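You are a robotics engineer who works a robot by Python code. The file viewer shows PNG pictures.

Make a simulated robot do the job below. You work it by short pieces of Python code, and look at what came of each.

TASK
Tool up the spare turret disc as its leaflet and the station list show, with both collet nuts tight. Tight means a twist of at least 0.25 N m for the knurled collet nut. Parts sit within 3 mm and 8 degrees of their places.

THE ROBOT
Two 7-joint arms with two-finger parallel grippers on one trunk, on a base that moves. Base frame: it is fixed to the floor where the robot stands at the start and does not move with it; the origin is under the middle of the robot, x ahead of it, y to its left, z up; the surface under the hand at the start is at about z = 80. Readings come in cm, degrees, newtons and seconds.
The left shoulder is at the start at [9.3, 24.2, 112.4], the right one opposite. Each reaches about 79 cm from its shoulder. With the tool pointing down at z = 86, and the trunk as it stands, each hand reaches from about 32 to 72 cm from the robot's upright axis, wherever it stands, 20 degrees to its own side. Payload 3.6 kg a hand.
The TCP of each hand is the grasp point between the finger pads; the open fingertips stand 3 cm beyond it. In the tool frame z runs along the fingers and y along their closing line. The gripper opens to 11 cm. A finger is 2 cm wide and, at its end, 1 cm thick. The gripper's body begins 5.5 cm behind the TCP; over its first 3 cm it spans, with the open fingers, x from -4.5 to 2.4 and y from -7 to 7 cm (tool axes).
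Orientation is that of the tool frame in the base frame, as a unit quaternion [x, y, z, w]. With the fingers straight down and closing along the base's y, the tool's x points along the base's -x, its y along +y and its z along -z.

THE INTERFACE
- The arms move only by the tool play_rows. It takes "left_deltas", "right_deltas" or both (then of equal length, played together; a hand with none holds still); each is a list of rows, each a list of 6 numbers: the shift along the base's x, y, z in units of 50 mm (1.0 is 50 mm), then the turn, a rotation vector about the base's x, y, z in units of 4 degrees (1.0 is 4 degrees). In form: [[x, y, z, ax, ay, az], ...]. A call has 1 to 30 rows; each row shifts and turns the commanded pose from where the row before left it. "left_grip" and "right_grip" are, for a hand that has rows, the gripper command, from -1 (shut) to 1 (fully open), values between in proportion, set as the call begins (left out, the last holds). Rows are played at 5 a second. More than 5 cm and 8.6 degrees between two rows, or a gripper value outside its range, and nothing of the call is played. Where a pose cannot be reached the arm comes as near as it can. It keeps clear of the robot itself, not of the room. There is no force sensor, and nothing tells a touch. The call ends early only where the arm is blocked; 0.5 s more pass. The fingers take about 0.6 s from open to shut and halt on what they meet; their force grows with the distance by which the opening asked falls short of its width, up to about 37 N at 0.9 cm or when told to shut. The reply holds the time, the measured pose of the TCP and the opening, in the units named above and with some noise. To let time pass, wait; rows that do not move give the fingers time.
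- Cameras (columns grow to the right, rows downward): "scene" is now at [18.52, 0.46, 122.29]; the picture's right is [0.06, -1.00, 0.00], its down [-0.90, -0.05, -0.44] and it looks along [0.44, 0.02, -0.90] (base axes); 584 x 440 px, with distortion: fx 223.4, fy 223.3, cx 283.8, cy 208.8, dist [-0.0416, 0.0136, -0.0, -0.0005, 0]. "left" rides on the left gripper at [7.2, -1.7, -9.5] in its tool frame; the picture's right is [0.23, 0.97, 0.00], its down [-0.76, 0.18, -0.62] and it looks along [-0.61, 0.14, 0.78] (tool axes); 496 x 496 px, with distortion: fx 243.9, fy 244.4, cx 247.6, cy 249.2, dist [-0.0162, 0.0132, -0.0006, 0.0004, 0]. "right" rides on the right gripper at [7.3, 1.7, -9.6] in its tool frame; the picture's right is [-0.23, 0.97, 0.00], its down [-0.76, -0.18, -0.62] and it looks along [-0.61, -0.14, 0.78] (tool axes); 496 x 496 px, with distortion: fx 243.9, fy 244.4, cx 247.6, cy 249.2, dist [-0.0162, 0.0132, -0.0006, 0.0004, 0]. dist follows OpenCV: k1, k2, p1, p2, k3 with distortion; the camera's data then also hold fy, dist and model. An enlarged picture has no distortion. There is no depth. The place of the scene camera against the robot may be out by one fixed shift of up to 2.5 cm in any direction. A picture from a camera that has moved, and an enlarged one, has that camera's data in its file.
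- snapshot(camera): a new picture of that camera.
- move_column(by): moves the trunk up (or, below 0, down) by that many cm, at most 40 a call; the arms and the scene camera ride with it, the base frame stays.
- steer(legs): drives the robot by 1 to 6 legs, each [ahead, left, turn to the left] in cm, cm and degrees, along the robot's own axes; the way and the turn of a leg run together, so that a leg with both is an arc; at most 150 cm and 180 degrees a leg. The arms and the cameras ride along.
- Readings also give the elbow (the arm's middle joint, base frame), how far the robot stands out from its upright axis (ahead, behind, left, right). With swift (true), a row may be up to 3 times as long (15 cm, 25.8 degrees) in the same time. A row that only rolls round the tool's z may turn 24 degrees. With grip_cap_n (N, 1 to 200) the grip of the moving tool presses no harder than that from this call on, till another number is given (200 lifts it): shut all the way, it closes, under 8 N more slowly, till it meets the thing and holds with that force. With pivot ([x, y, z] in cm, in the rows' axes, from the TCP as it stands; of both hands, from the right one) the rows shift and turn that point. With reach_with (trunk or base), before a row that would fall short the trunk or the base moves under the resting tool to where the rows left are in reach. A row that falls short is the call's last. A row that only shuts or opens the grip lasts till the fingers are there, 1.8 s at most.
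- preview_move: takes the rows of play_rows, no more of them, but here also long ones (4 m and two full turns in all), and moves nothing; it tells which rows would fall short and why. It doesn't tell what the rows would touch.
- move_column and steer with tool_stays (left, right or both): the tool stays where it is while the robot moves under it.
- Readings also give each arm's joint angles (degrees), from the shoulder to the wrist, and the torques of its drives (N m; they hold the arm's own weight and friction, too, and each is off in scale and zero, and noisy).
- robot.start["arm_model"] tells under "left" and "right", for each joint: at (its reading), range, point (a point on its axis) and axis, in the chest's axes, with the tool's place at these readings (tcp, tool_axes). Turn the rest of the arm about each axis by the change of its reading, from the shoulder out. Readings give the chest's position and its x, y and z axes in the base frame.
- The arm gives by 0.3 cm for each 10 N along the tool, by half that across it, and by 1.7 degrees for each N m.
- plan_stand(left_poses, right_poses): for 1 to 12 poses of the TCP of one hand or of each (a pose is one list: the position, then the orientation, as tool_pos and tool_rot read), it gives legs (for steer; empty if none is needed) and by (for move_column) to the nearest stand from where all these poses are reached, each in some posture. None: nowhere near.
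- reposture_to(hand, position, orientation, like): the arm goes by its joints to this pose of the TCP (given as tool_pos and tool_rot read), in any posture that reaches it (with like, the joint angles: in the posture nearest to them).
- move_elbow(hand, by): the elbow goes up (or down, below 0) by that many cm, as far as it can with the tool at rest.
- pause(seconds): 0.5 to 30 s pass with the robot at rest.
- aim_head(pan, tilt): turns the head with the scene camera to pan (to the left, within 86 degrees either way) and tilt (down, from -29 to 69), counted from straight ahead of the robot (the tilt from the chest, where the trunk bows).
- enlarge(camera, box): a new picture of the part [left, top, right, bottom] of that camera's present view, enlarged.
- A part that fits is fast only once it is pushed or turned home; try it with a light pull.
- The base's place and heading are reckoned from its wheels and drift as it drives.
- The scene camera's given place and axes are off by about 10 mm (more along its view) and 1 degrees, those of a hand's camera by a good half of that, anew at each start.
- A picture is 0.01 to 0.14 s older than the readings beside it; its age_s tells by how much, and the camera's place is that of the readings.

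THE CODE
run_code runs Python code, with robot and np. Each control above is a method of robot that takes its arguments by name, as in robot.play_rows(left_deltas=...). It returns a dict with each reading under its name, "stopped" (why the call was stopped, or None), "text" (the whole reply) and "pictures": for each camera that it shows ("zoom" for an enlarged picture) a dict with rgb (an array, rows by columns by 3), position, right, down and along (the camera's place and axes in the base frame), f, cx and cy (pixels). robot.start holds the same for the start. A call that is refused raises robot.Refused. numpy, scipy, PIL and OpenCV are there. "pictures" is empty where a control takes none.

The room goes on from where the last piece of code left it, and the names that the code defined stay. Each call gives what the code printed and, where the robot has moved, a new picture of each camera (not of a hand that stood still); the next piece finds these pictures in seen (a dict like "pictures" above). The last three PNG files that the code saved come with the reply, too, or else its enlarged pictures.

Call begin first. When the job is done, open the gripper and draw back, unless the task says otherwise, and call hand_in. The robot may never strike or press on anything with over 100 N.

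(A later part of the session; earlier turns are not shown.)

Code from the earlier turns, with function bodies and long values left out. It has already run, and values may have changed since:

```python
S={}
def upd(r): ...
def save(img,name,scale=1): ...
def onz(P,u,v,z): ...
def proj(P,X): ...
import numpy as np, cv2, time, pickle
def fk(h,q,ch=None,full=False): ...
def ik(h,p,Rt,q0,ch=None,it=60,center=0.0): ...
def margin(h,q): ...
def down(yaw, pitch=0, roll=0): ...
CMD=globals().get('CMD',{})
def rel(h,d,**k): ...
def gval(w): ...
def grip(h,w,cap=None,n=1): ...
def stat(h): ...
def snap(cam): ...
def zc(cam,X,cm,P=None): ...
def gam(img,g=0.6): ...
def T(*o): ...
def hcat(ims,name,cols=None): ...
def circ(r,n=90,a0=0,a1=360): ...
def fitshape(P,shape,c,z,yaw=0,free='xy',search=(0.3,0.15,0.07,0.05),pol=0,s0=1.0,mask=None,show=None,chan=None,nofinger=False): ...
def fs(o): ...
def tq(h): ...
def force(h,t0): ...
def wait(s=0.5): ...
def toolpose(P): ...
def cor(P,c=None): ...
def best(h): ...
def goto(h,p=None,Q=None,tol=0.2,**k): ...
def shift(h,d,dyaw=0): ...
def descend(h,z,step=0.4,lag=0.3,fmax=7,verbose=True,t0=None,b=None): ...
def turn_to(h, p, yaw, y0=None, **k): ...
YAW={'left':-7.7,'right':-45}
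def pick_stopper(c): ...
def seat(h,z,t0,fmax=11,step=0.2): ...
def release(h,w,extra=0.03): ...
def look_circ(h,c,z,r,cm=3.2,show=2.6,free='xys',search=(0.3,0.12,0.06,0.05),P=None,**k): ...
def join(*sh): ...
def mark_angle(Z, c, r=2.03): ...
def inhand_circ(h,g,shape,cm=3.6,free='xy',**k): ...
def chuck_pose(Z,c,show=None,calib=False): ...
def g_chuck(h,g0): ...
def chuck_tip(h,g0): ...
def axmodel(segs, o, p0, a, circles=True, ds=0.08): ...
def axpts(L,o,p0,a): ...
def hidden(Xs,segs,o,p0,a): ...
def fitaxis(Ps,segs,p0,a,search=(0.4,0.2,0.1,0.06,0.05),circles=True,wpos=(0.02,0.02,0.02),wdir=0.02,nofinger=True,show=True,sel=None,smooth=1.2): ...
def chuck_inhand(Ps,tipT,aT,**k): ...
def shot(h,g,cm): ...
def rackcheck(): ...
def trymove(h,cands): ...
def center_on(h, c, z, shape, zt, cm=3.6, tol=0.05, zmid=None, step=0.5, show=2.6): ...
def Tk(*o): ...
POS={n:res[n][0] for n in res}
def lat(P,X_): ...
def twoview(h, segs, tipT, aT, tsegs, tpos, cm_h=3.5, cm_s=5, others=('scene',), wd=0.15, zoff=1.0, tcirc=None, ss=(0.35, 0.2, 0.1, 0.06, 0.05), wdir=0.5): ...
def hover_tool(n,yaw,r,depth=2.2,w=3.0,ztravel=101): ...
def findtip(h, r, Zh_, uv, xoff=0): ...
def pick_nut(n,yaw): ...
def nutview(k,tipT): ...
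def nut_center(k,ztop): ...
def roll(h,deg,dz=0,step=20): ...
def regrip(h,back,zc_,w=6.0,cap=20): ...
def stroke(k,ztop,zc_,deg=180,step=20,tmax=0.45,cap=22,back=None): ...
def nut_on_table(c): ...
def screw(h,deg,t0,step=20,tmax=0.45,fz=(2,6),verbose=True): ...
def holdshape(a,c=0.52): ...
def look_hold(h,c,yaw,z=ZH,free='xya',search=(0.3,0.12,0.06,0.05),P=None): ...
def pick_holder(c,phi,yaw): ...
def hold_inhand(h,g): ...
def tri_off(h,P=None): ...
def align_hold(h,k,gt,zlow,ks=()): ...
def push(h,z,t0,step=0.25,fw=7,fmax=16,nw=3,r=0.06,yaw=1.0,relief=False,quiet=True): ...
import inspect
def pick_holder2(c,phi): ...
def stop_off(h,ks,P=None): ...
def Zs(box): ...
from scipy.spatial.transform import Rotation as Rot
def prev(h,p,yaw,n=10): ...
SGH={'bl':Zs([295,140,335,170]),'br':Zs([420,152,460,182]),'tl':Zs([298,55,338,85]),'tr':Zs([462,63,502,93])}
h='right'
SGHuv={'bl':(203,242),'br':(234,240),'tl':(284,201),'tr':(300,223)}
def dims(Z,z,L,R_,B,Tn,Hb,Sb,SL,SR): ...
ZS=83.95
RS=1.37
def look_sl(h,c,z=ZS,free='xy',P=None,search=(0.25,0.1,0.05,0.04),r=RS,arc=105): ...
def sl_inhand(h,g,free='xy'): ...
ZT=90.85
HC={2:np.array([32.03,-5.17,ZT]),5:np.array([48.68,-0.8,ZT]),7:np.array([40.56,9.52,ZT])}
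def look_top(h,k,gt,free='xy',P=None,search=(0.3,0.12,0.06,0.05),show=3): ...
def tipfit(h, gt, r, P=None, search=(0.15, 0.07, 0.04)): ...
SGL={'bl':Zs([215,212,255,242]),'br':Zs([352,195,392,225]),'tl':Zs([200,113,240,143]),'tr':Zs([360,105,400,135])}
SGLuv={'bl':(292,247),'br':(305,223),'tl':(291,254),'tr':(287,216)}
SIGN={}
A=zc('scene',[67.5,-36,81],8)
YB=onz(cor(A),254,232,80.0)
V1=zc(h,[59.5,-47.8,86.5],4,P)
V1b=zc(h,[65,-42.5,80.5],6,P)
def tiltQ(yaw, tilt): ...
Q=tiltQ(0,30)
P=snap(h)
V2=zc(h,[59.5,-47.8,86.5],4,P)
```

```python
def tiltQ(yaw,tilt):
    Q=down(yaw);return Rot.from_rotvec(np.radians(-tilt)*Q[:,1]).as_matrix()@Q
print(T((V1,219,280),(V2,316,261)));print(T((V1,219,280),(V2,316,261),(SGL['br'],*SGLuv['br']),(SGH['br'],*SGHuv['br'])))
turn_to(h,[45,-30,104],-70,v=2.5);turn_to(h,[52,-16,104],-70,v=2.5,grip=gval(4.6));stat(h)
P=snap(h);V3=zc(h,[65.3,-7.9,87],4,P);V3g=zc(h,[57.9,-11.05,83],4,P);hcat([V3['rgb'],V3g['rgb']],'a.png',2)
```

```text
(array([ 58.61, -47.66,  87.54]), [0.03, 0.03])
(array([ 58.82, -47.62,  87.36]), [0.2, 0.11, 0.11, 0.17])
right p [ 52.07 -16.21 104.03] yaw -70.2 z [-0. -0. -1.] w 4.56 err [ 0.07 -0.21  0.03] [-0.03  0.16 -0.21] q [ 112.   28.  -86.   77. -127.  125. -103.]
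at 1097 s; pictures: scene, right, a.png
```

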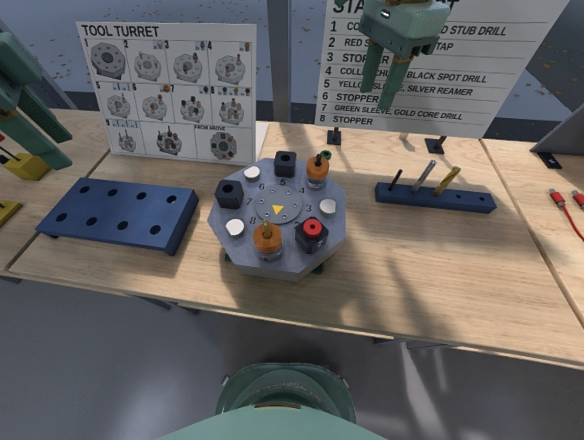

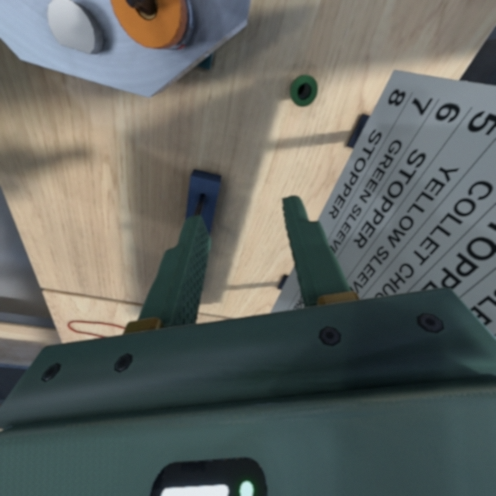

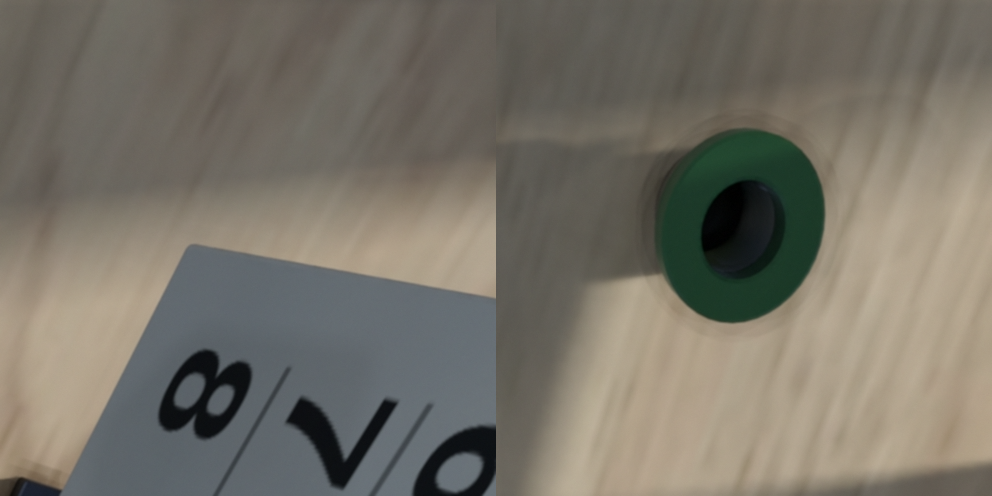

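```python
BLc=onz(cor(V3),189,243,87.54);print(BLc,T((V3,189,243),(SGL['bl'],*SGLuv['bl']),(SGH['bl'],*SGHuv['bl'])))
BRc=np.array([58.61,-47.66,87.54]);U=(BRc-BLc);U/=np.linalg.norm(U);Nn=np.array([-U[1],U[0],0]);print(U,Nn,np.degrees(np.arctan2(Nn[1],Nn[0])))
def sn(p):p=np.array(p,float);return np.array([(p-BLc)@U,(p-BLc)@Nn,p[2]]).round(2)
G=onz(cor(V3g),742-496,228,ZS);print('green',G,sn(G),'yellow',sn(YB),'tl',sn(SIGN['tl'][0]),'tr',sn(SIGN['tr'][0]))
print(prev(h,[G[0],G[1],86.1],-35))
turn_to(h,[G[0]-1,G[1],102],-35,v=2.0);stat(h)
```

```text
[64.03 -7.99 87.54] (array([64.05, -7.89, 87.57]), [0.11, 0.1, 0.13])
[-0.14 -0.99  0.  ] [ 0.99 -0.14  0.  ] -7.773949917199432
green [ 57.55 -10.7   83.95] [ 3.57 -6.05 83.95] yellow [25.47  7.94 80.  ] tl [ -0.19   7.37 111.27] tr [ 40.17   7.12 111.36]
every row is in reach
right p [ 56.63 -10.79 101.96] yaw -35.3 z [-0.01 -0.   -1.  ] w 4.56 err [ 0.08 -0.09 -0.04] [-0.01  0.36 -0.28] q [ 112.   13.  -92.   56. -121.  118. -141.]
at 1099 s; pictures: scene, right
```

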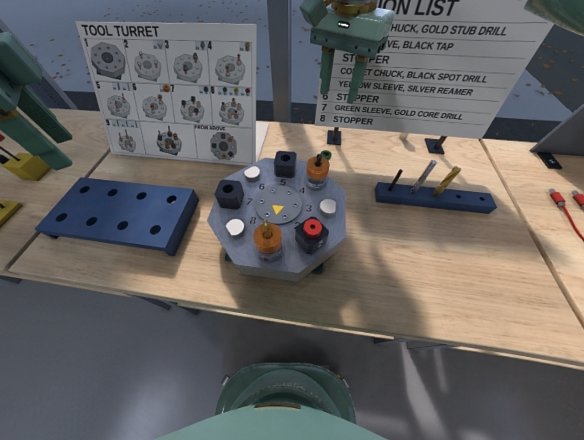

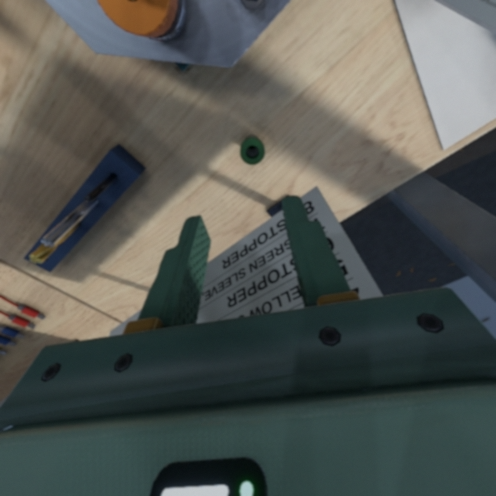

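```python
turn_to(h,[G[0]-0.3,G[1],98],-21,v=1.5);t0=tq(h);goto(h,[G[0],G[1],92],v=1.2);stat(h);print(force(h,t0))
o=look_sl(h,G,search=(0.4,0.2,0.1,0.05))
```

```text
right p [ 57.42 -10.64  91.98] yaw -21.0 z [-0. -0. -1.] w 4.56 err [-0.13  0.06 -0.02] [-0.18  0.27  0.02] q [ 102.   13.  -92.   56. -123.  107. -150.]
[ 1.43  1.13 -0.98 -0.11  0.23 -0.06]
Traceback (most recent call last):
  File "code158", line 2, in <module>
    o=look_sl(h,G,search=(0.4,0.2,0.1,0.05))
  File "code143", line 5, in look_sl
    o['tool']=tR.T@(o['c']-tp);o['tool3']=tR.T@(o['c3']-tp);o['Z']=Z;o['e']=(o['c']-(tp+tR[:,2]*(z-0.5-tp[2])/tR[2,2]))[:2]
                    ~^^^^^
TypeError: 'NoneType' object is not subscriptable
at 1103 s; pictures: scene, right, 2582_zoom.png
```

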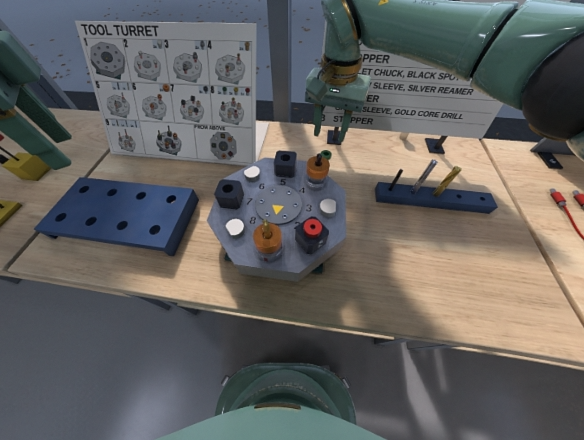

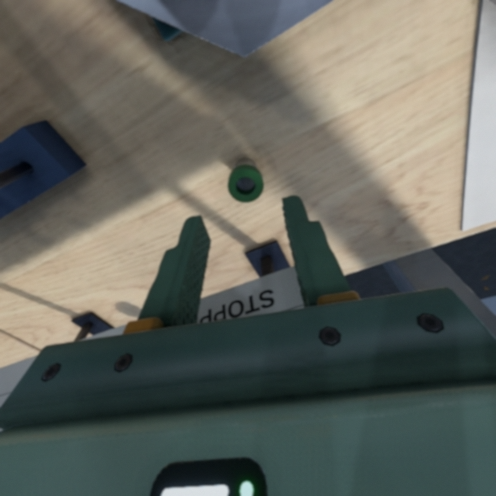

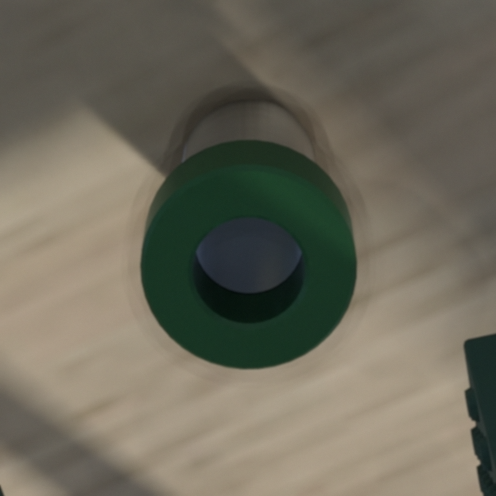

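```python
def look_sl(h,c,z=ZS,free='xy',P=None,search=(0.25,0.1,0.05,0.04),r=RS,arc=105,nf=True):
    Z=zc(h,[c[0],c[1],z-0.6],2.6,P);tp,tR=toolpose(Z);cp=cor(Z)['position'];far=np.degrees(np.arctan2(c[1]-cp[1],c[0]-cp[0]))
    o=fitshape(Z,circ(r,80,-arc,arc),np.r_[c[:2],z],z,far,free,show=2.0,nofinger=nf,search=search)
    o['tool']=tR.T@(o['c']-tp);o['tool3']=tR.T@(o['c3']-tp);o['Z']=Z;o['e']=(o['c']-(tp+tR[:,2]*(z-0.5-tp[2])/tR[2,2]))[:2]
    print(fs(o),'tool',o['tool'],'e',o['e']);return o
o=look_sl(h,G,nf=False);shift(h,np.r_[o['e'],-2.4]);o=look_sl(h,o['c'],nf=False);shift(h,np.r_[o['e'],-0.5]);ok=descend(h,86.1,step=0.5,verbose=1)
for i in range(3):
    o=look_sl(h,o['c'],nf=False)
    if np.linalg.norm(o['e'])<0.05 or i==2 or not ok:break
    shift(h,o['e']*.9)
stat(h)
```

```text
c [ 57.58 -10.75  83.95] yaw -34.2 s 1.000 inl 1.00 c3 [ 57.58 -10.75  83.95] tool [-0.24  0.03  8.14] e [ 0.23 -0.06]
c [ 57.56 -10.72  83.95] yaw -35.3 s 1.000 inl 1.00 c3 [ 57.56 -10.72  83.95] tool [ 0.15 -0.02  5.58] e [-0.15  0.03]
cmd 86.10 z 86.08 lag -0.02 F [ 1. -1. -0.]
free
c [ 57.5  -10.74  83.95] yaw -34.4 s 1.000 inl 1.00 c3 [ 57.5  -10.74  83.95] tool [0.07 0.03 2.06] e [-0.05  0.05]
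c [ 57.51 -10.75  83.95] yaw -34.6 s 1.000 inl 1.00 c3 [ 57.51 -10.75  83.95] tool [0.04 0.02 2.11] e [-0.03  0.03]
right p [ 57.46 -10.72  86.11] yaw -21.0 z [-0. -0. -1.] w 4.56 err [-0.13 -0.04  0.01] [-0.18  0.27  0.02] q [  95.   12.  -92.   53. -124.  100. -148.]
at 1107 s; pictures: scene, right, 2588_zoom.png, 2597_zoom.png, 2600_zoom.png
```

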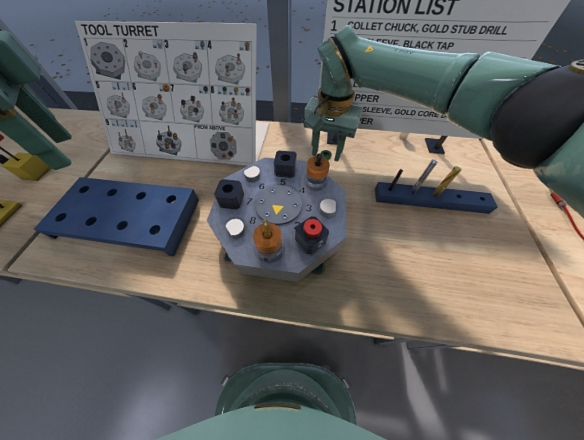

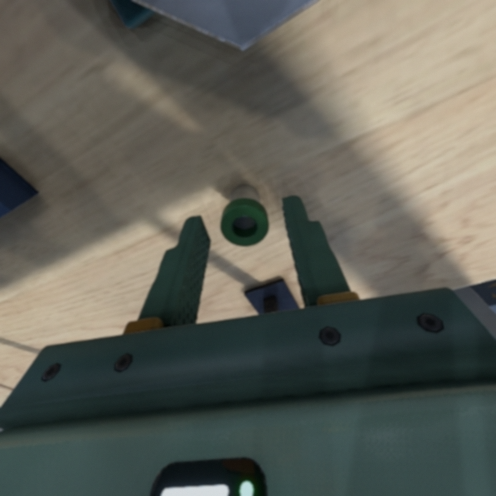

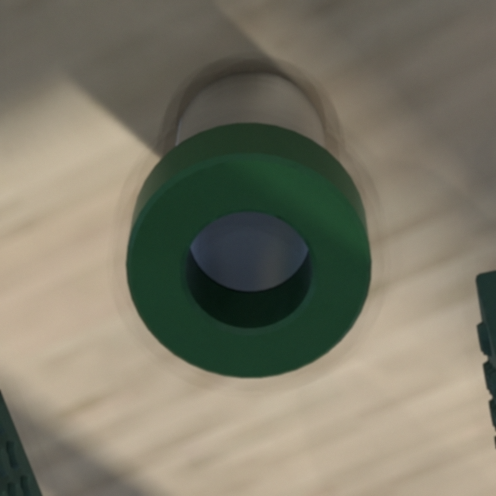

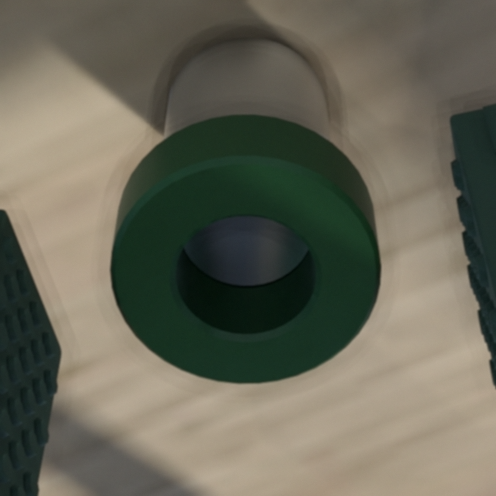

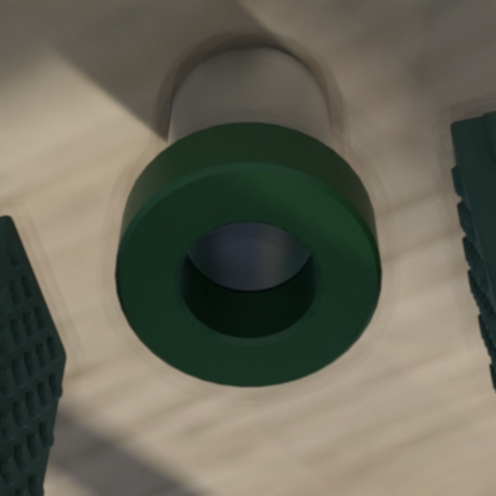

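```python
print('w',grip(h,0,cap=14));o1=look_sl(h,o['c'],nf=False,arc=60)
rel(h,[0,0,2],v=0.7)
gs=np.array([o1['tool'][0],0.0,o1['tool'][2]+4.0]);g,Z=tipfit(h,gs,0.98);print(gs)
goto(h,[57.0,-10.7,105],v=2.0);turn_to(h,[50,-5,105],-60,v=2.0);turn_to(h,[HC[7][0],HC[7][1],104],-163,v=2.0);goto(h,[HC[7][0],HC[7][1],99.5],v=1.2);stat(h)
g,Z=tipfit(h,gs,0.98);o=look_top(h,7,gs)
```

```text
w 2.7
c [ 57.59 -10.87  83.95] yaw -33.6 s 1.000 inl 0.99 c3 [ 57.59 -10.87  83.95] tool [-0.05 -0.01  2.17] e [ 0.04 -0.03]
tip in tool [-0.18 -0.05  6.17] inl 0.97
[-0.05  0.    6.17]
right p [40.42  9.68 99.45] yaw -162.9 z [-0. -0. -1.] w 2.7 err [-0.14  0.16 -0.05] [-0.13  0.1   0.14] q [ 101.   -6.  -77.   77. -140.  129.   20.]
tip in tool [-0.16 -0.05  6.17] inl 1.00
c [40.46  9.4  90.85] yaw 442.3 s 1.000 inl 0.67 c3 [40.46  9.4  90.85] e [ 0.08 -0.16]
at 1123 s; pictures: scene, right, 2608_zoom.png, 2620_zoom.png, 2622_zoom.png
```

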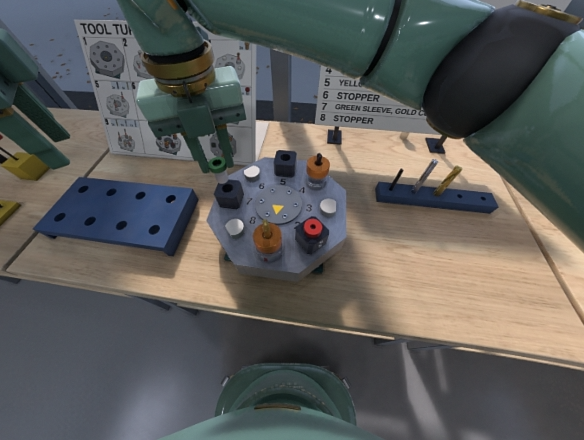

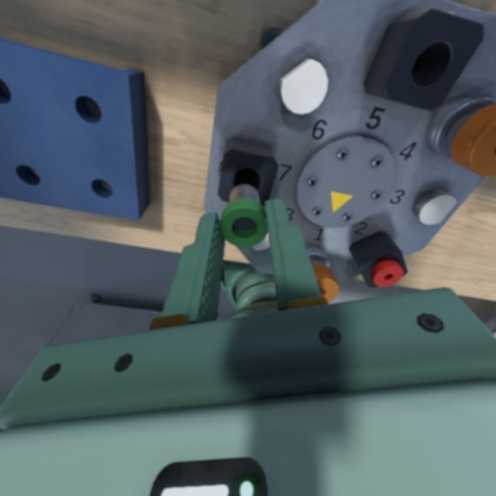

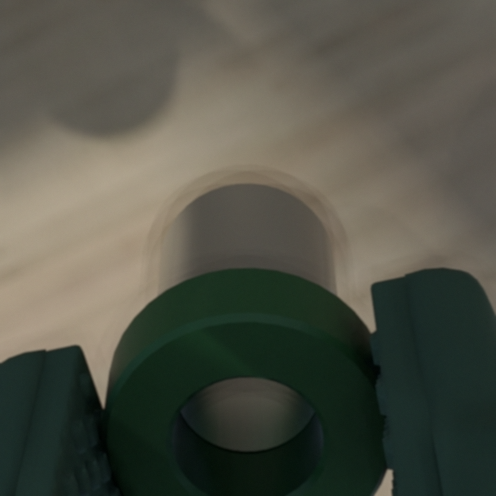

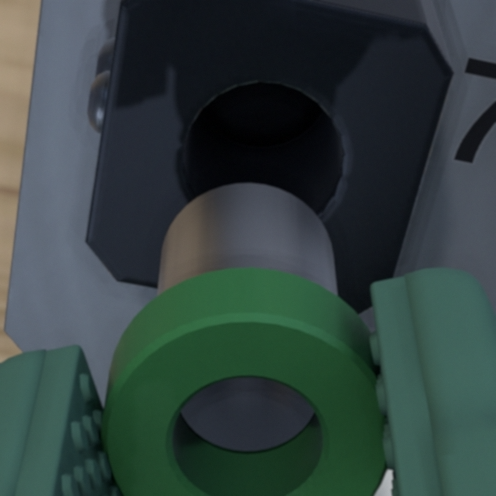

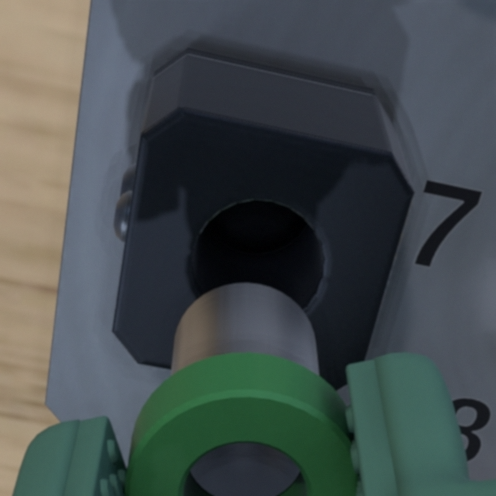

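```python
gs=np.array([-0.08,-0.02,6.17])
o=look_top(h,7,gs)
shift(h,np.r_[o['e'],ZT+0.4+gs[2]-CMD[h][0][2]])
for i in range(4):
    o=look_top(h,7,gs)
    if np.linalg.norm(o['e'])<0.05 or i==3:break
    shift(h,o['e']*.75)
A=zc('scene',HC[7]+[0,0,1],2.5);Z=shot(h,gs,2.0)
hcat([gam(Z['rgb']),gam(A['rgb'])],'a.png',2)
```

```text
c [40.46  9.4  90.85] yaw 442.3 s 1.000 inl 0.67 c3 [40.46  9.4  90.85] e [ 0.11 -0.17]
c [40.55  9.56 90.85] yaw 442.3 s 1.000 inl 0.47 c3 [40.55  9.56 90.85] e [-0.03  0.02]
at 1124 s; pictures: scene, right, a.png
```

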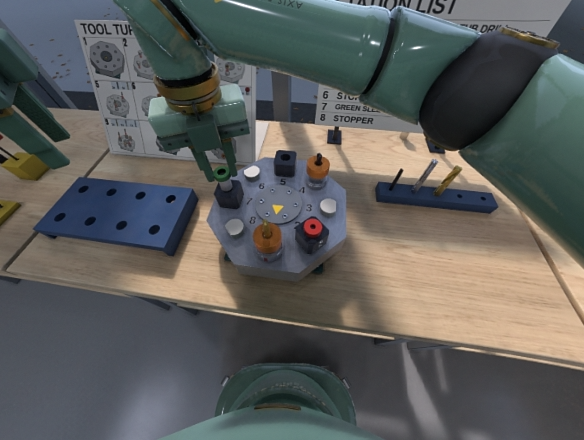

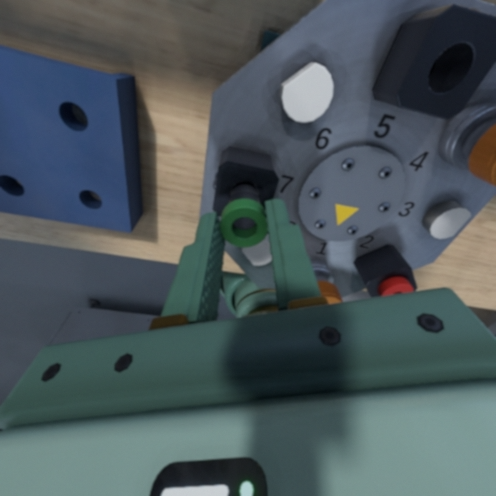

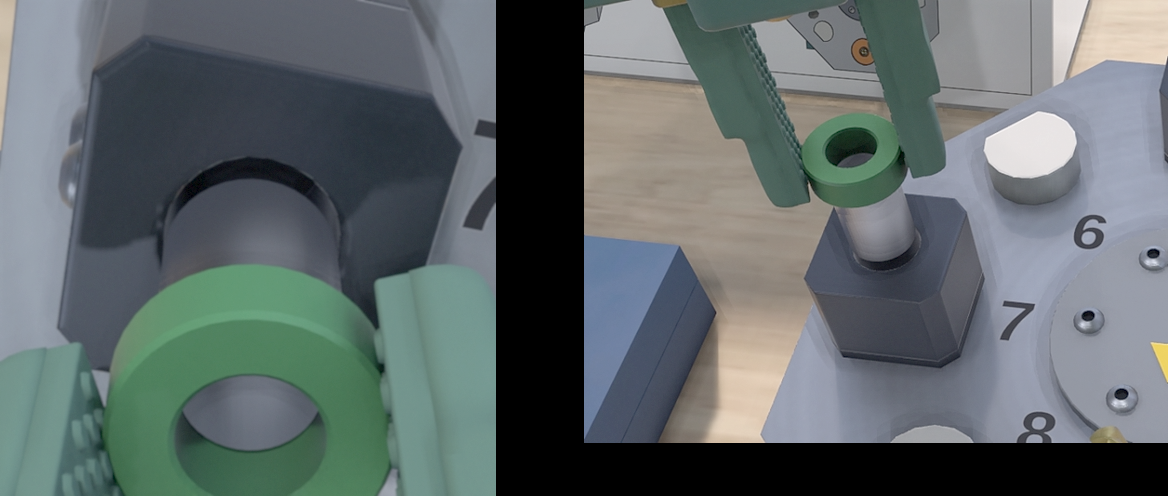

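```python
t0=tq(h)
r=push(h,ZT+3.17+0.25,t0,step=0.2,fw=4,fmax=7,nw=2,r=0.06,yaw=0,quiet=False);print(r);stat(h)
Z=shot(h,[0,0,3],2.6)
```

```text
cmd 97.42 z 97.40 F [0. 0. 0.]
cmd 97.22 z 97.22 F [1. 2. 2.]
cmd 97.02 z 96.93 F [2. 0. 1.]
cmd 96.82 z 96.81 F [ 1.  1. -0.]
cmd 96.62 z 96.52 F [ 0. -0. -1.]
cmd 96.42 z 96.34 F [1. 1. 2.]
cmd 96.22 z 96.15 F [ 0. -1.  2.]
cmd 96.02 z 95.91 F [1. 0. 0.]
cmd 95.82 z 95.67 F [0. 3. 3.]
cmd 95.62 z 95.51 F [1. 4. 3.]
cmd 95.42 z 95.29 F [ 1.  3. -0.]
cmd 95.22 z 95.05 F [2. 4. 2.]
cmd 95.02 z 95.04 F [ 1. -0.  1.]
cmd 94.82 z 94.86 F [1. 0. 2.]
cmd 94.62 z 94.67 F [2. 0. 3.]
cmd 94.42 z 94.32 F [2. 1. 2.]
cmd 94.27 z 94.22 F [2. 0. 2.]
True
right p [40.58  9.54 94.24] yaw -162.9 z [ 0.01  0.   -1.  ] w 2.67 err [-0.09  0.19 -0.03] [ 0.28 -0.31  0.14] q [  95.   -5.  -80.   79. -142.  123.   23.]
at 1134 s; pictures: scene, right, 2651_zoom.png
```

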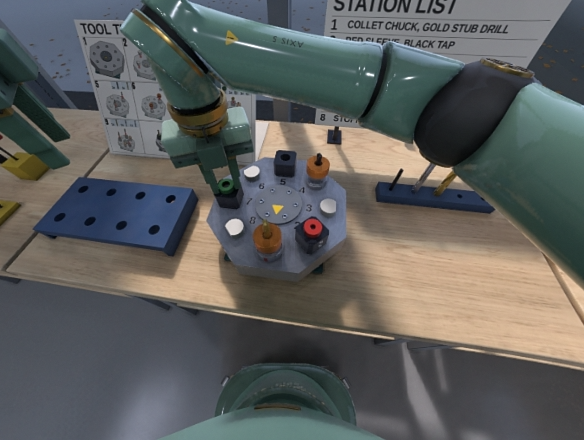

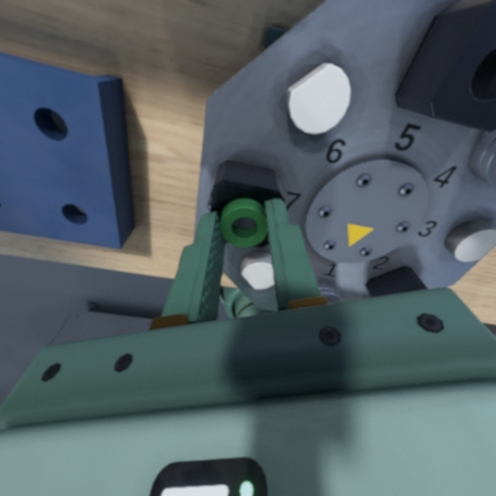

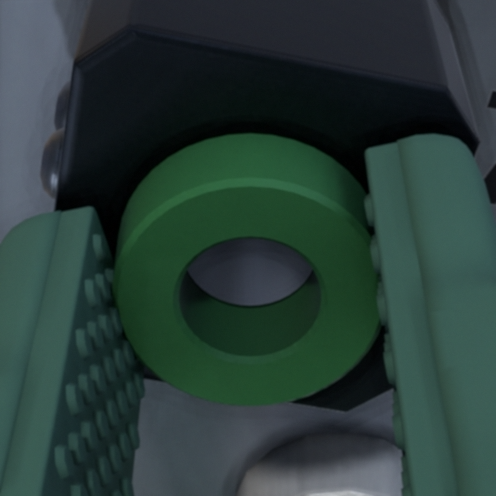

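```python
r=seat(h,ZT+3.17-0.6,t0,fmax=8,step=0.15);stat(h)
print(release(h,4.0))
o=look_sl(h,HC[7],ZT+1.0,'xy',nf=False,arc=70)
rel(h,[0,0,3],v=1.0);o=look_sl(h,HC[7],ZT+1.0,'xys',nf=False)
rel(h,[0,0,8],v=2.0)
turn_to(h,[38,-30,105],-100,v=2.5);stat(h)
A=zc('scene',HC[7]+[0,0,0],3);save(gam(A['rgb']),'a.png')
```

```text
cmd 94.12 z 94.10 F [3. 1. 4.]
cmd 93.97 z 94.06 F [ 4.  0. 10.]
right p [40.81  9.65 94.02] yaw -163.0 z [ 0.01  0.   -1.  ] w 2.67 err [0.14 0.3  0.05] [ 0.28 -0.31  0.02] q [  95.   -5.  -80.   79. -142.  123.   23.]
3.96
c [40.52  9.48 91.85] yaw -177.0 s 1.000 inl 0.99 c3 [40.52  9.48 91.85] tool [ 0.03 -0.02  2.08] e [0.02 0.03]
c [40.48  9.47 91.85] yaw -176.5 s 1.025 inl 1.00 c3 [40.66  9.48 92.19] tool [-0.06  0.04  5.03] e [-0.05 -0.06]
right p [ 38.04 -30.   104.98] yaw -100.1 z [-0.  0. -1.] w 3.96 err [ 0.04  0.   -0.02] [ 0.1   0.24 -0.07] q [ 119.   64.  -88.  116. -121.  128.  -72.]
at 1144 s; pictures: scene, right, a.png
```

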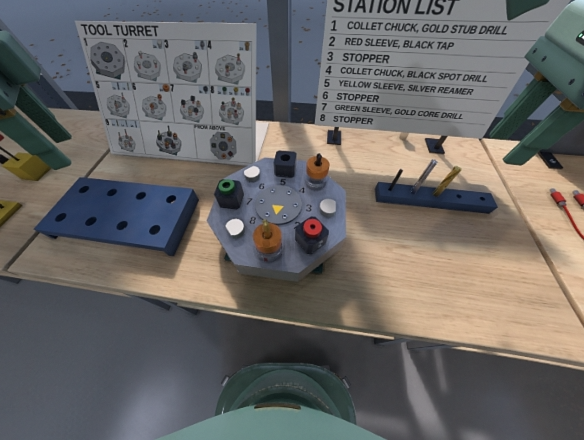

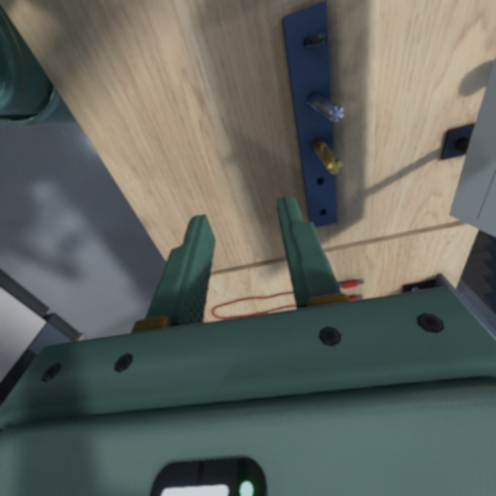

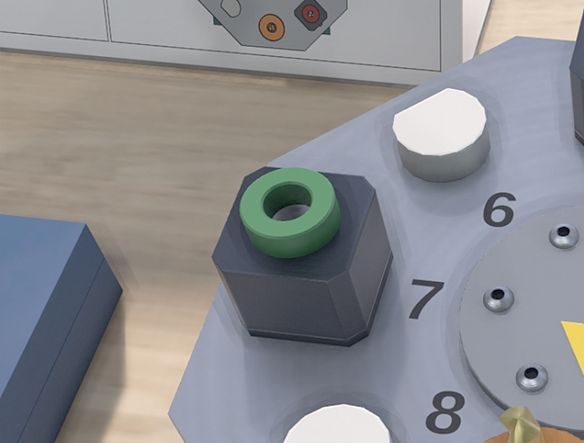

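```python
upd(robot.aim_head(pan=-15,tilt=0))
turn_to(h,[46,-10,114],-108,v=2.5,grip=gval(3.6));stat(h);wait(0.5) if False else None
P=snap('scene');tp,tR=best(h)[0],down(-108)
GA=zc('scene',tp+[0,0,4],9);GB=zc('scene',tp+[0,0,17],12)
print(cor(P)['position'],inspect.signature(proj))
import cv2
def overlay(Z,tp,tR,y=0,xs=range(-12,13,2),zs=range(-30,6,2),sc=2):
    im=cv2.resize(gam(Z['rgb']),None,fx=sc,fy=sc,interpolation=cv2.INTER_CUBIC);N=cor(Z)
    for x in xs:
        for z in zs:
            u,v=proj(N,tp+tR@np.array([x,y,z]));p=(int(u*sc+sc/2),int(v*sc+sc/2))
            cv2.circle(im,p,2,(255,0,0) if x and z else (255,255,0),-1)
            if x==0:cv2.putText(im,str(z),(p[0]+4,p[1]),0,0.4,(255,255,0),1)
    return im
save(overlay(GA,tp,tR),'a.png');save(overlay(GB,tp,tR),'b.png')
```

```text
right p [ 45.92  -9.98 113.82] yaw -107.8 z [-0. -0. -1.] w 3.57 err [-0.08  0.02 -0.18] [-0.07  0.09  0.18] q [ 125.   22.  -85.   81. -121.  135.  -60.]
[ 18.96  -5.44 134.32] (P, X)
at 1149 s; pictures: scene, right, a.png, b.png
```

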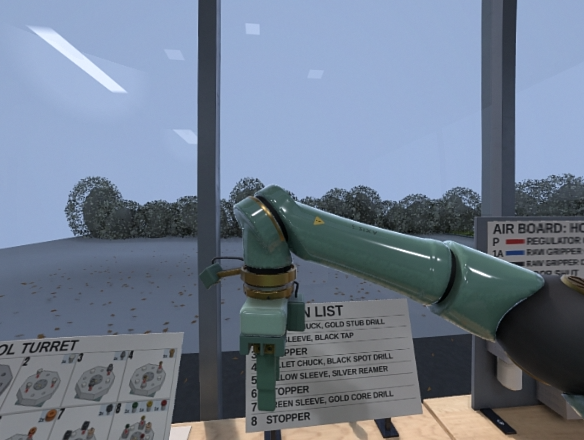

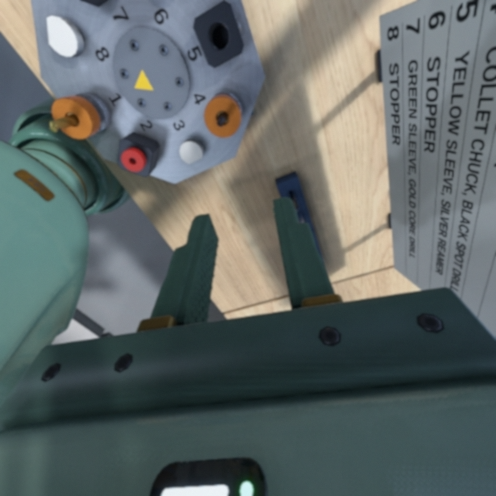

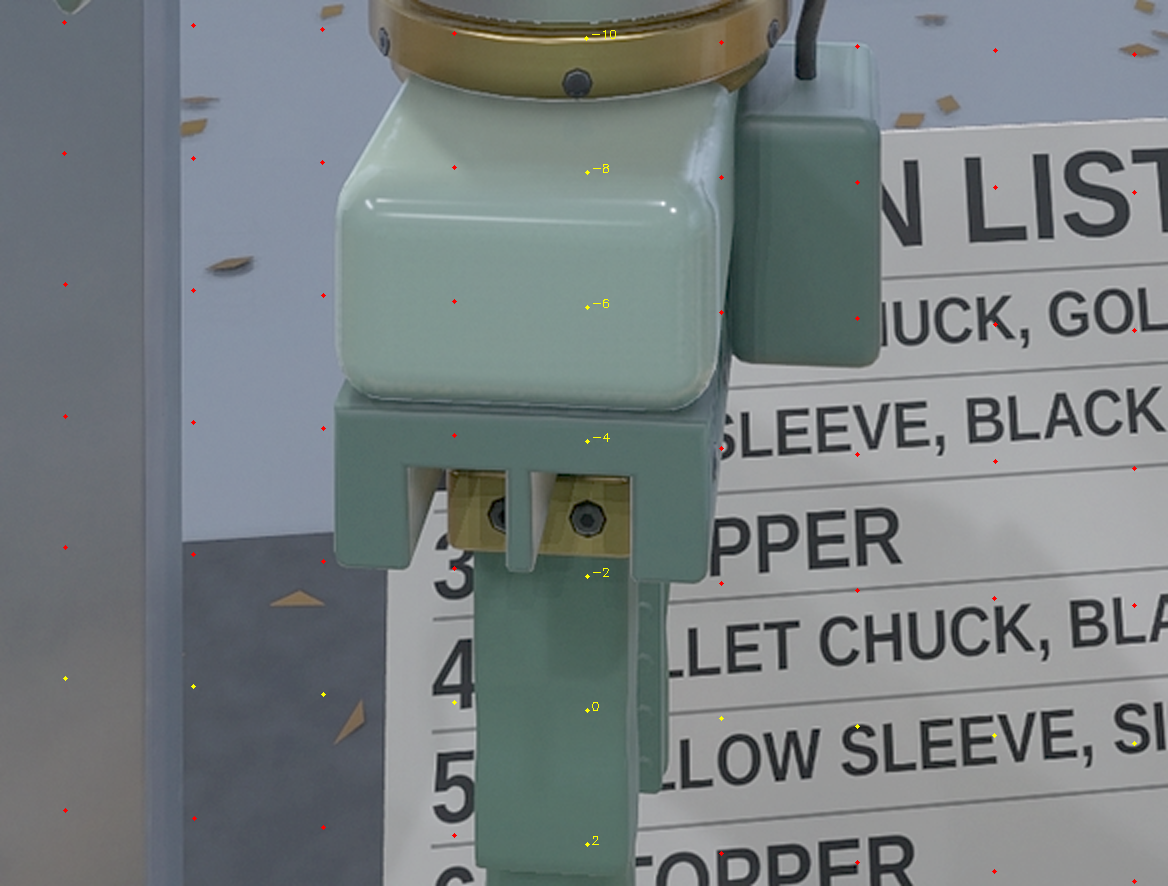

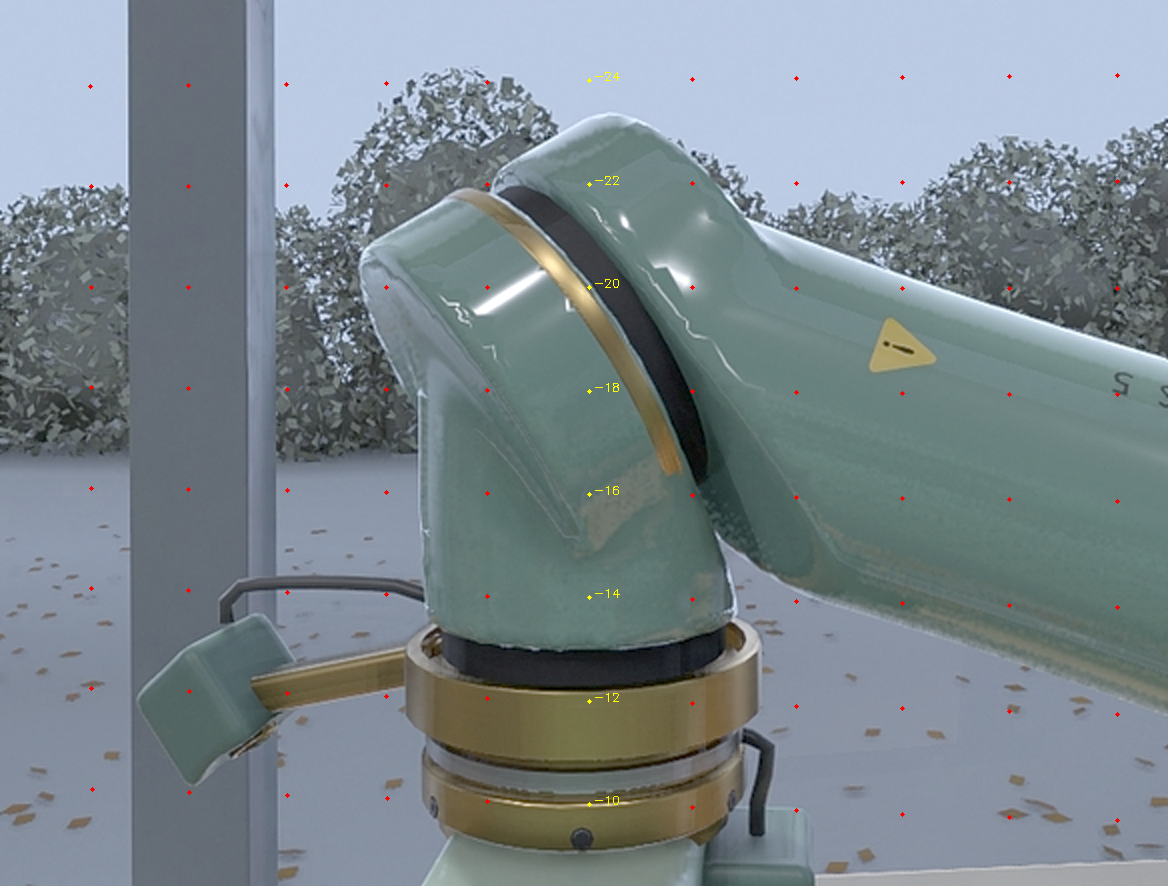

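```python
upd(robot.aim_head(pan=0,tilt=55))
turn_to(h,[44.0,-41,104],-188,v=2.5);goto(h,[44.0,-42,97],v=1.5);stat(h)
P=snap(h);Z=zc(h,[44.7,-41.5,82.9],5,P);save(gam(Z['rgb']),'a.png')
for c in ([45.1,-39.25],[44.45,-44.2]):
    o=fitshape(Z,circ(0.55),np.r_[c,82.92],82.92,0,'xys',search=(0.3,0.12,0.06,0.04));print(fs(o),0.55*o['s'])
for k in ('tap','reamer','core'):print(k,sn(POS[k]))
for p in ([35.9,24.75,104],[35.9,24.75,92],[43.4,23.85,92]):print(prev(h,p,-150))
```

```text
right p [ 43.88 -41.9   96.91] yaw 171.7 z [ 0. -0. -1.] w 3.57 err [-0.12  0.1  -0.09] [-0.02 -0.23 -0.26] q [ 100.   70.  -81.   97. -131.  120.   -6.]
c [ 45.08 -39.29  82.92] yaw 0.0 s 0.978 inl 1.00 c3 [ 44.95 -39.16  82.4 ] 0.5381185485816127
c [ 44.41 -44.16  82.92] yaw 0.0 s 0.977 inl 1.00 c3 [ 44.26 -44.15  82.37] 0.5374411921694725
tap [ 18.69 -14.65  88.94]
reamer [ 23.62 -14.6   92.06]
core [ 28.52 -14.59  91.08]
right hand would fall short: row 10 (row 10: joint 2 at its end (1 is at the shoulder); short by 5.7 cm and 3.0 degrees; no clear posture reaches the last pose from here; it does with the base 7.1 cm ahead and 7.1 to the left; it does with the tool turned by [26.0, 15.0, 0.0] degrees about the base axes; with reach_with the robot looks for a place from which the rows are in reach)
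right hand would fall short: row 10 (row 10: joint 2 at its end (1 is at the shoulder); short by 5.3 cm and 3.0 degrees; no clear posture reaches the last pose from here; it does with the base 7.1 cm ahead and 7.1 to the left; it does with the tool turned by [26.0, 15.0, 0.0] degrees about the base axes; with reach_with the robot looks for a place from which the rows are in reach)
right hand would fall short: row 10 (row 10: joint 2 at its end (1 is at the shoulder); short by 6.5 cm and 4.0 degrees; no clear posture reaches the last pose from here; it does with the base 7.1 cm ahead and 7.1 to the left; it does with the tool turned by [29.0, -8.0, 0.0] degrees about the base axes; with reach_with the robot looks for a place from which the rows are in reach)
at 1157 s; pictures: scene, right, a.png
```

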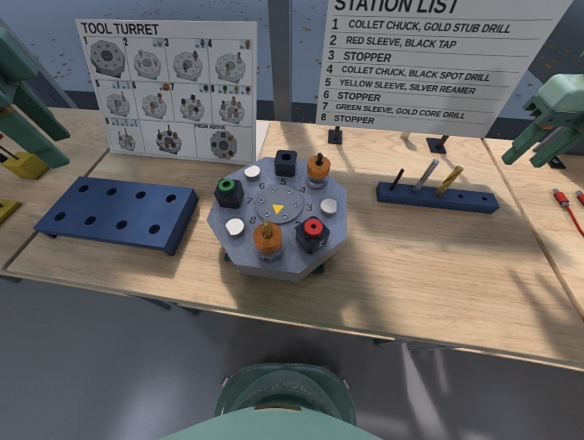

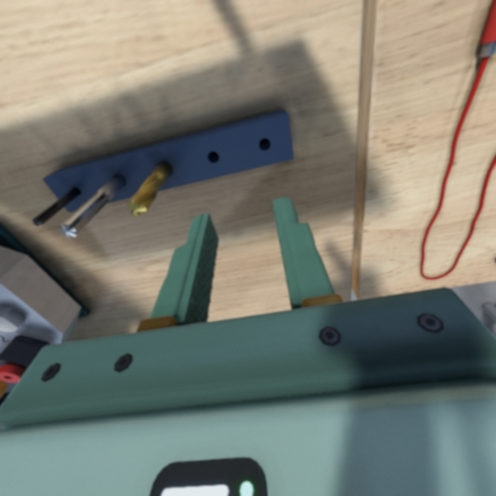

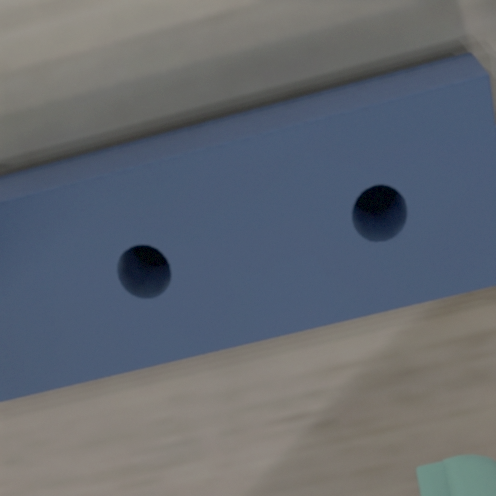

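```python
YAW['right']=-188
r=fk('right',np.array(S['right_joint angles']),None,True)
print(type(r),len(r));print(r)
def underQ(th,psi=0):
    Q=tiltQ(np.degrees(np.arctan2(Nn[1],Nn[0])),90-th)
    return Rot.from_rotvec(np.radians(psi)*Q[:,0]).as_matrix()@Q
Y0=np.array([YB[0],YB[1],82.5])
Q=underQ(15);print(Q.round(2));p=Y0-Q[:,2]*2.3
rng=np.random.default_rng(0);sols=[]
lim=np.array(S['arm_model']['right']['range'])
for i in range(40):
    q0=rng.uniform(lim[:,0],lim[:,1])*0.8;q,e=ik('right',p,Q,q0,it=100)
    if e<0.1:sols.append(q)
for q in sorted(sols,key=lambda q:q[1]):print(q.round(0),round(margin('right',q)))
```

```text
<class 'tuple'> 4
(array([ 43.77, -42.02,  96.87]), array([[ 0.99, -0.14,  0.01],
       [-0.14, -0.99, -0.  ],
       [ 0.01,  0.  , -1.  ]]), array([[  3.4 , -17.46, 111.99],
       [  3.4 , -24.26, 111.99],
       [  6.66, -33.03, 111.91],
       [ 16.97, -52.51, 112.07],
       [ 26.42, -50.9 , 113.3 ],
       [ 43.67, -41.98, 115.86],
       [ 43.7 , -41.99, 110.37]]), array([[-0.  , -1.  , -0.  ],
       [-0.03,  0.  , -1.  ],
       [ 0.35, -0.94, -0.01],
       [-0.12, -0.05,  0.99],
       [ 0.88,  0.46,  0.13],
       [ 0.21,  0.84, -0.5 ],
       [ 0.01, -0.  , -1.  ]]))
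[[-0.26  0.14  0.96]
 [ 0.04  0.99 -0.13]
 [-0.97 -0.   -0.26]]
Traceback (most recent call last):
  File "code166", line 14, in <module>
    for q in sorted(sols,key=lambda q:q[1]):print(q.round(0),round(margin('right',q)))
                                                             ~~~~~^^^^^^^^^^^^^^^^^^^
TypeError: type numpy.ndarray doesn't define __round__ method
at 1157 s; pictures: none, as the robot has not moved
```

```python
AN=np.degrees(np.arctan2(Nn[1],Nn[0]))
def underQ(th,psi=0):
    Q=tiltQ(AN-180,-(90-th))
    return Rot.from_rotvec(np.radians(psi)*Q[:,0]).as_matrix()@Q
Q=underQ(15);print(Q.round(2));p=Y0-Q[:,2]*2.3
sols=[]
for i in range(60):
    q0=rng.uniform(lim[:,0],lim[:,1])*0.8;q,e=ik('right',p,Q,q0,it=100)
    if e<0.1:sols.append(q)
for q in sorted(sols,key=lambda q:(q[5]>0,q[1])):
    f=fk('right',q,None,True);print(q.round(0),np.min(margin('right',q)).round(0),'elbow',f[2][3].round(0),'ax6',f[3][5].round(2))
print(prev('right',p-Q[:,2]*15+[0,0,10],Q))
```

```text
[[ 0.26 -0.14  0.96]
 [-0.04 -0.99 -0.13]
 [ 0.97 -0.   -0.26]]
[ 92. -23. 121.  75.  30. -55.  68.] 0.0 elbow [ 32. -14. 105.] ax6 [ 0.32  0.28 -0.9 ]
[ 56. -23.  59.  75.  31. -40. 117.] 0.0 elbow [ 25. -14.  92.] ax6 [ 0.23 -0.42 -0.88]
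[ 53. -21.  53.  75.  30. -39. 122.] 2.0 elbow [ 24. -15.  91.] ax6 [ 0.23 -0.49 -0.84]
[ 51. -20.  50.  75.  29. -38. 125.] 3.0 elbow [ 24. -16.  90.] ax6 [ 0.23 -0.54 -0.81]
[ 51. -20.  50.  75.  29. -38. 126.] 3.0 elbow [ 24. -16.  90.] ax6 [ 0.23 -0.54 -0.81]
[ 97. -19. 132.  75.  28. -57.  60.] 4.0 elbow [ 33. -16. 107.] ax6 [ 0.35  0.39 -0.85]
[ 99. -18. 136.  75.  27. -57.  57.] 5.0 elbow [ 34. -17. 108.] ax6 [ 0.36  0.43 -0.83]
[ 48. -17.  42.  75.  28. -36. 134.] 6.0 elbow [ 23. -17.  89.] ax6 [ 0.24 -0.64 -0.73]
[ 46. -14.  37.  75.  26. -35. 140.] 9.0 elbow [ 22. -18.  88.] ax6 [ 0.25 -0.7  -0.67]
[104. -12. 147.  75.  25. -59.  47.] 0.0 elbow [ 34. -19. 110.] ax6 [ 0.4   0.54 -0.74]
[ 39.  -1.  15.  75.  15. -31. 172.] 0.0 elbow [ 20. -24.  85.] ax6 [ 0.33 -0.91 -0.25]
[  43.   29.  -29.   75.   -7.  -34. -115.] 52.0 elbow [ 20. -38.  89.] ax6 [ 0.63 -0.45  0.63]
[  99.   36. -135.   75.   -0.  -55.  -25.] 12.0 elbow [ 30. -41. 108.] ax6 [0.68 0.7  0.23]
[ 50.  36. -46.  75. -10. -38. -95.] 59.0 elbow [ 21. -41.  92.] ax6 [ 0.69 -0.17  0.7 ]
[ 51.  37. -48.  75. -10. -39. -93.] 60.0 elbow [ 21. -41.  93.] ax6 [ 0.7  -0.13  0.71]
[  97.   37. -131.   75.   -1.  -54.  -28.] 16.0 elbow [ 29. -41. 108.] ax6 [0.69 0.68 0.27]
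[ 52.  38. -50.  75. -10. -39. -91.] 61.0 elbow [ 21. -42.  93.] ax6 [ 0.7  -0.11  0.71]
[ 53.  38. -53.  75. -10. -39. -88.] 61.0 elbow [ 22. -42.  94.] ax6 [ 0.7  -0.07  0.71]
[ 54.  39. -55.  75. -10. -40. -86.] 62.0 elbow [ 22. -42.  94.] ax6 [ 0.71 -0.04  0.7 ]
[ 57.  40. -60.  75. -10. -41. -82.] 63.0 elbow [ 22. -43.  95.] ax6 [0.72 0.03 0.7 ]
[ 57.  41. -61.  75. -10. -41. -81.] 64.0 elbow [ 22. -43.  95.] ax6 [0.72 0.05 0.7 ]
[ 62.  42. -70.  75. -10. -43. -73.] 65.0 elbow [ 23. -43.  97.] ax6 [0.73 0.15 0.67]
[ 63.  43. -72.  75. -10. -44. -72.] 66.0 elbow [ 23. -43.  97.] ax6 [0.73 0.18 0.66]
[  81.   43. -103.   75.   -6.  -49.  -49.] 44.0 elbow [ 26. -44. 103.] ax6 [0.72 0.47 0.5 ]
[ 68.  43. -79.  75.  -9. -45. -66.] 66.0 elbow [ 24. -44.  98.] ax6 [0.73 0.25 0.64]
[ 71.  44. -84.  75.  -9. -46. -62.] 63.0 elbow [ 24. -44.  99.] ax6 [0.73 0.31 0.61]
[ 77.  44. -95.  75.  -7. -48. -55.] 52.0 elbow [ 25. -44. 101.] ax6 [0.73 0.41 0.55]
[ 38.  17. -10.  75. 164.  31.  21.] 0.0 elbow [ 19. -33.  86.] ax6 [ 0.51  0.75 -0.43]
[ 38.  17. -10.  75. 164.  31.  21.] 0.0 elbow [ 19. -33.  86.] ax6 [ 0.51  0.75 -0.43]
[ 39.  21. -16.  75. 161.  32.  30.] 3.0 elbow [ 19. -35.  87.] ax6 [ 0.47  0.69 -0.55]
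[ 41.  25. -22.  75. 158.  33.  39.] 6.0 elbow [ 20. -36.  88.] ax6 [ 0.43  0.62 -0.65]
[ 42.  27. -26.  75. 156.  34.  44.] 8.0 elbow [ 20. -37.  89.] ax6 [ 0.41  0.58 -0.71]
[ 44.  30. -32.  75. 154.  35.  51.] 10.0 elbow [ 20. -39.  90.] ax6 [ 0.38  0.5  -0.78]
[ 49.  36. -45.  75. 151.  38.  64.] 13.0 elbow [ 21. -41.  92.] ax6 [ 0.33  0.33 -0.88]
[  97.   37. -132.   75.  150.   55.  123.] 14.0 elbow [ 29. -41. 108.] ax6 [ 0.23 -0.51 -0.83]
[ 53.  39. -54.  75. 149.  40.  72.] 15.0 elbow [ 22. -42.  94.] ax6 [ 0.3   0.23 -0.93]
[ 69.  44. -81.  75. 147.  45.  92.] 17.0 elbow [ 24. -44.  99.] ax6 [ 0.25 -0.06 -0.97]
[ 69.  44. -81.  75. 147.  45.  92.] 17.0 elbow [ 24. -44.  99.] ax6 [ 0.25 -0.06 -0.97]
[ 73.  44. -88.  75. 147.  47.  96.] 17.0 elbow [ 25. -44. 100.] ax6 [ 0.25 -0.13 -0.96]
right hand would fall short: row 8, 9, 10 (row 8: joint 5 at its end (1 is at the shoulder); short by 1.2 cm and 7.0 degrees; another posture of the arm reaches the last pose; with reach_with the robot looks for a place from which the rows are in reach)
at 1157 s; pictures: scene
```

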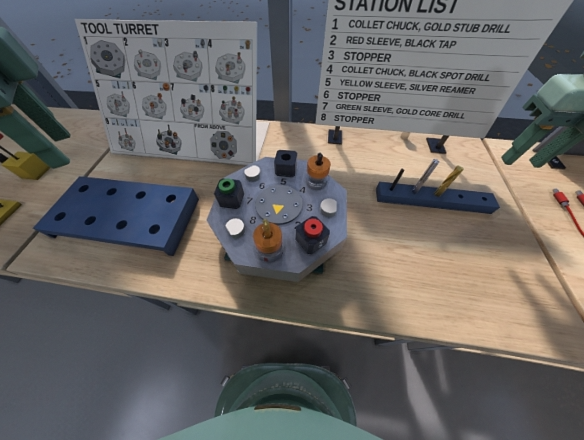

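```python
goto(h,[44.0,-41,102],v=2)
f,Z=hover_tool('core',-98,0.7,depth=2.4,w=3.4,ztravel=102);stat(h)
A=zc('scene',[45.7,-34.3,88],6);hcat([gam(Z['rgb']),gam(A['rgb'])],'a.png',2)
```

```text
c [ 45.78 -34.2   82.92] yaw 81.7 s 1.000 inl 0.97 c3 [ 45.78 -34.2   82.92] e [-0.03 -0.02]
cmd 91.68 z 91.77 lag 0.07 F [ 0.  1. -1.]
free
c [ 45.78 -34.18  82.92] yaw 81.6 s 1.000 inl 0.98 c3 [ 45.78 -34.18  82.92] e [0.07 0.07]
c [ 45.79 -34.24  82.92] yaw 81.6 s 1.000 inl 0.97 c3 [ 45.79 -34.24  82.92] e [ 0.01 -0.06]
right p [ 45.87 -34.16  91.76] yaw -98.4 z [-0. -0. -1.] w 3.43 err [0.11 0.07 0.08] [-0.16  0.01 -0.35] q [ 101.   60.  -91.   99. -125.  107.  -77.]
at 1170 s; pictures: scene, right, a.png
```

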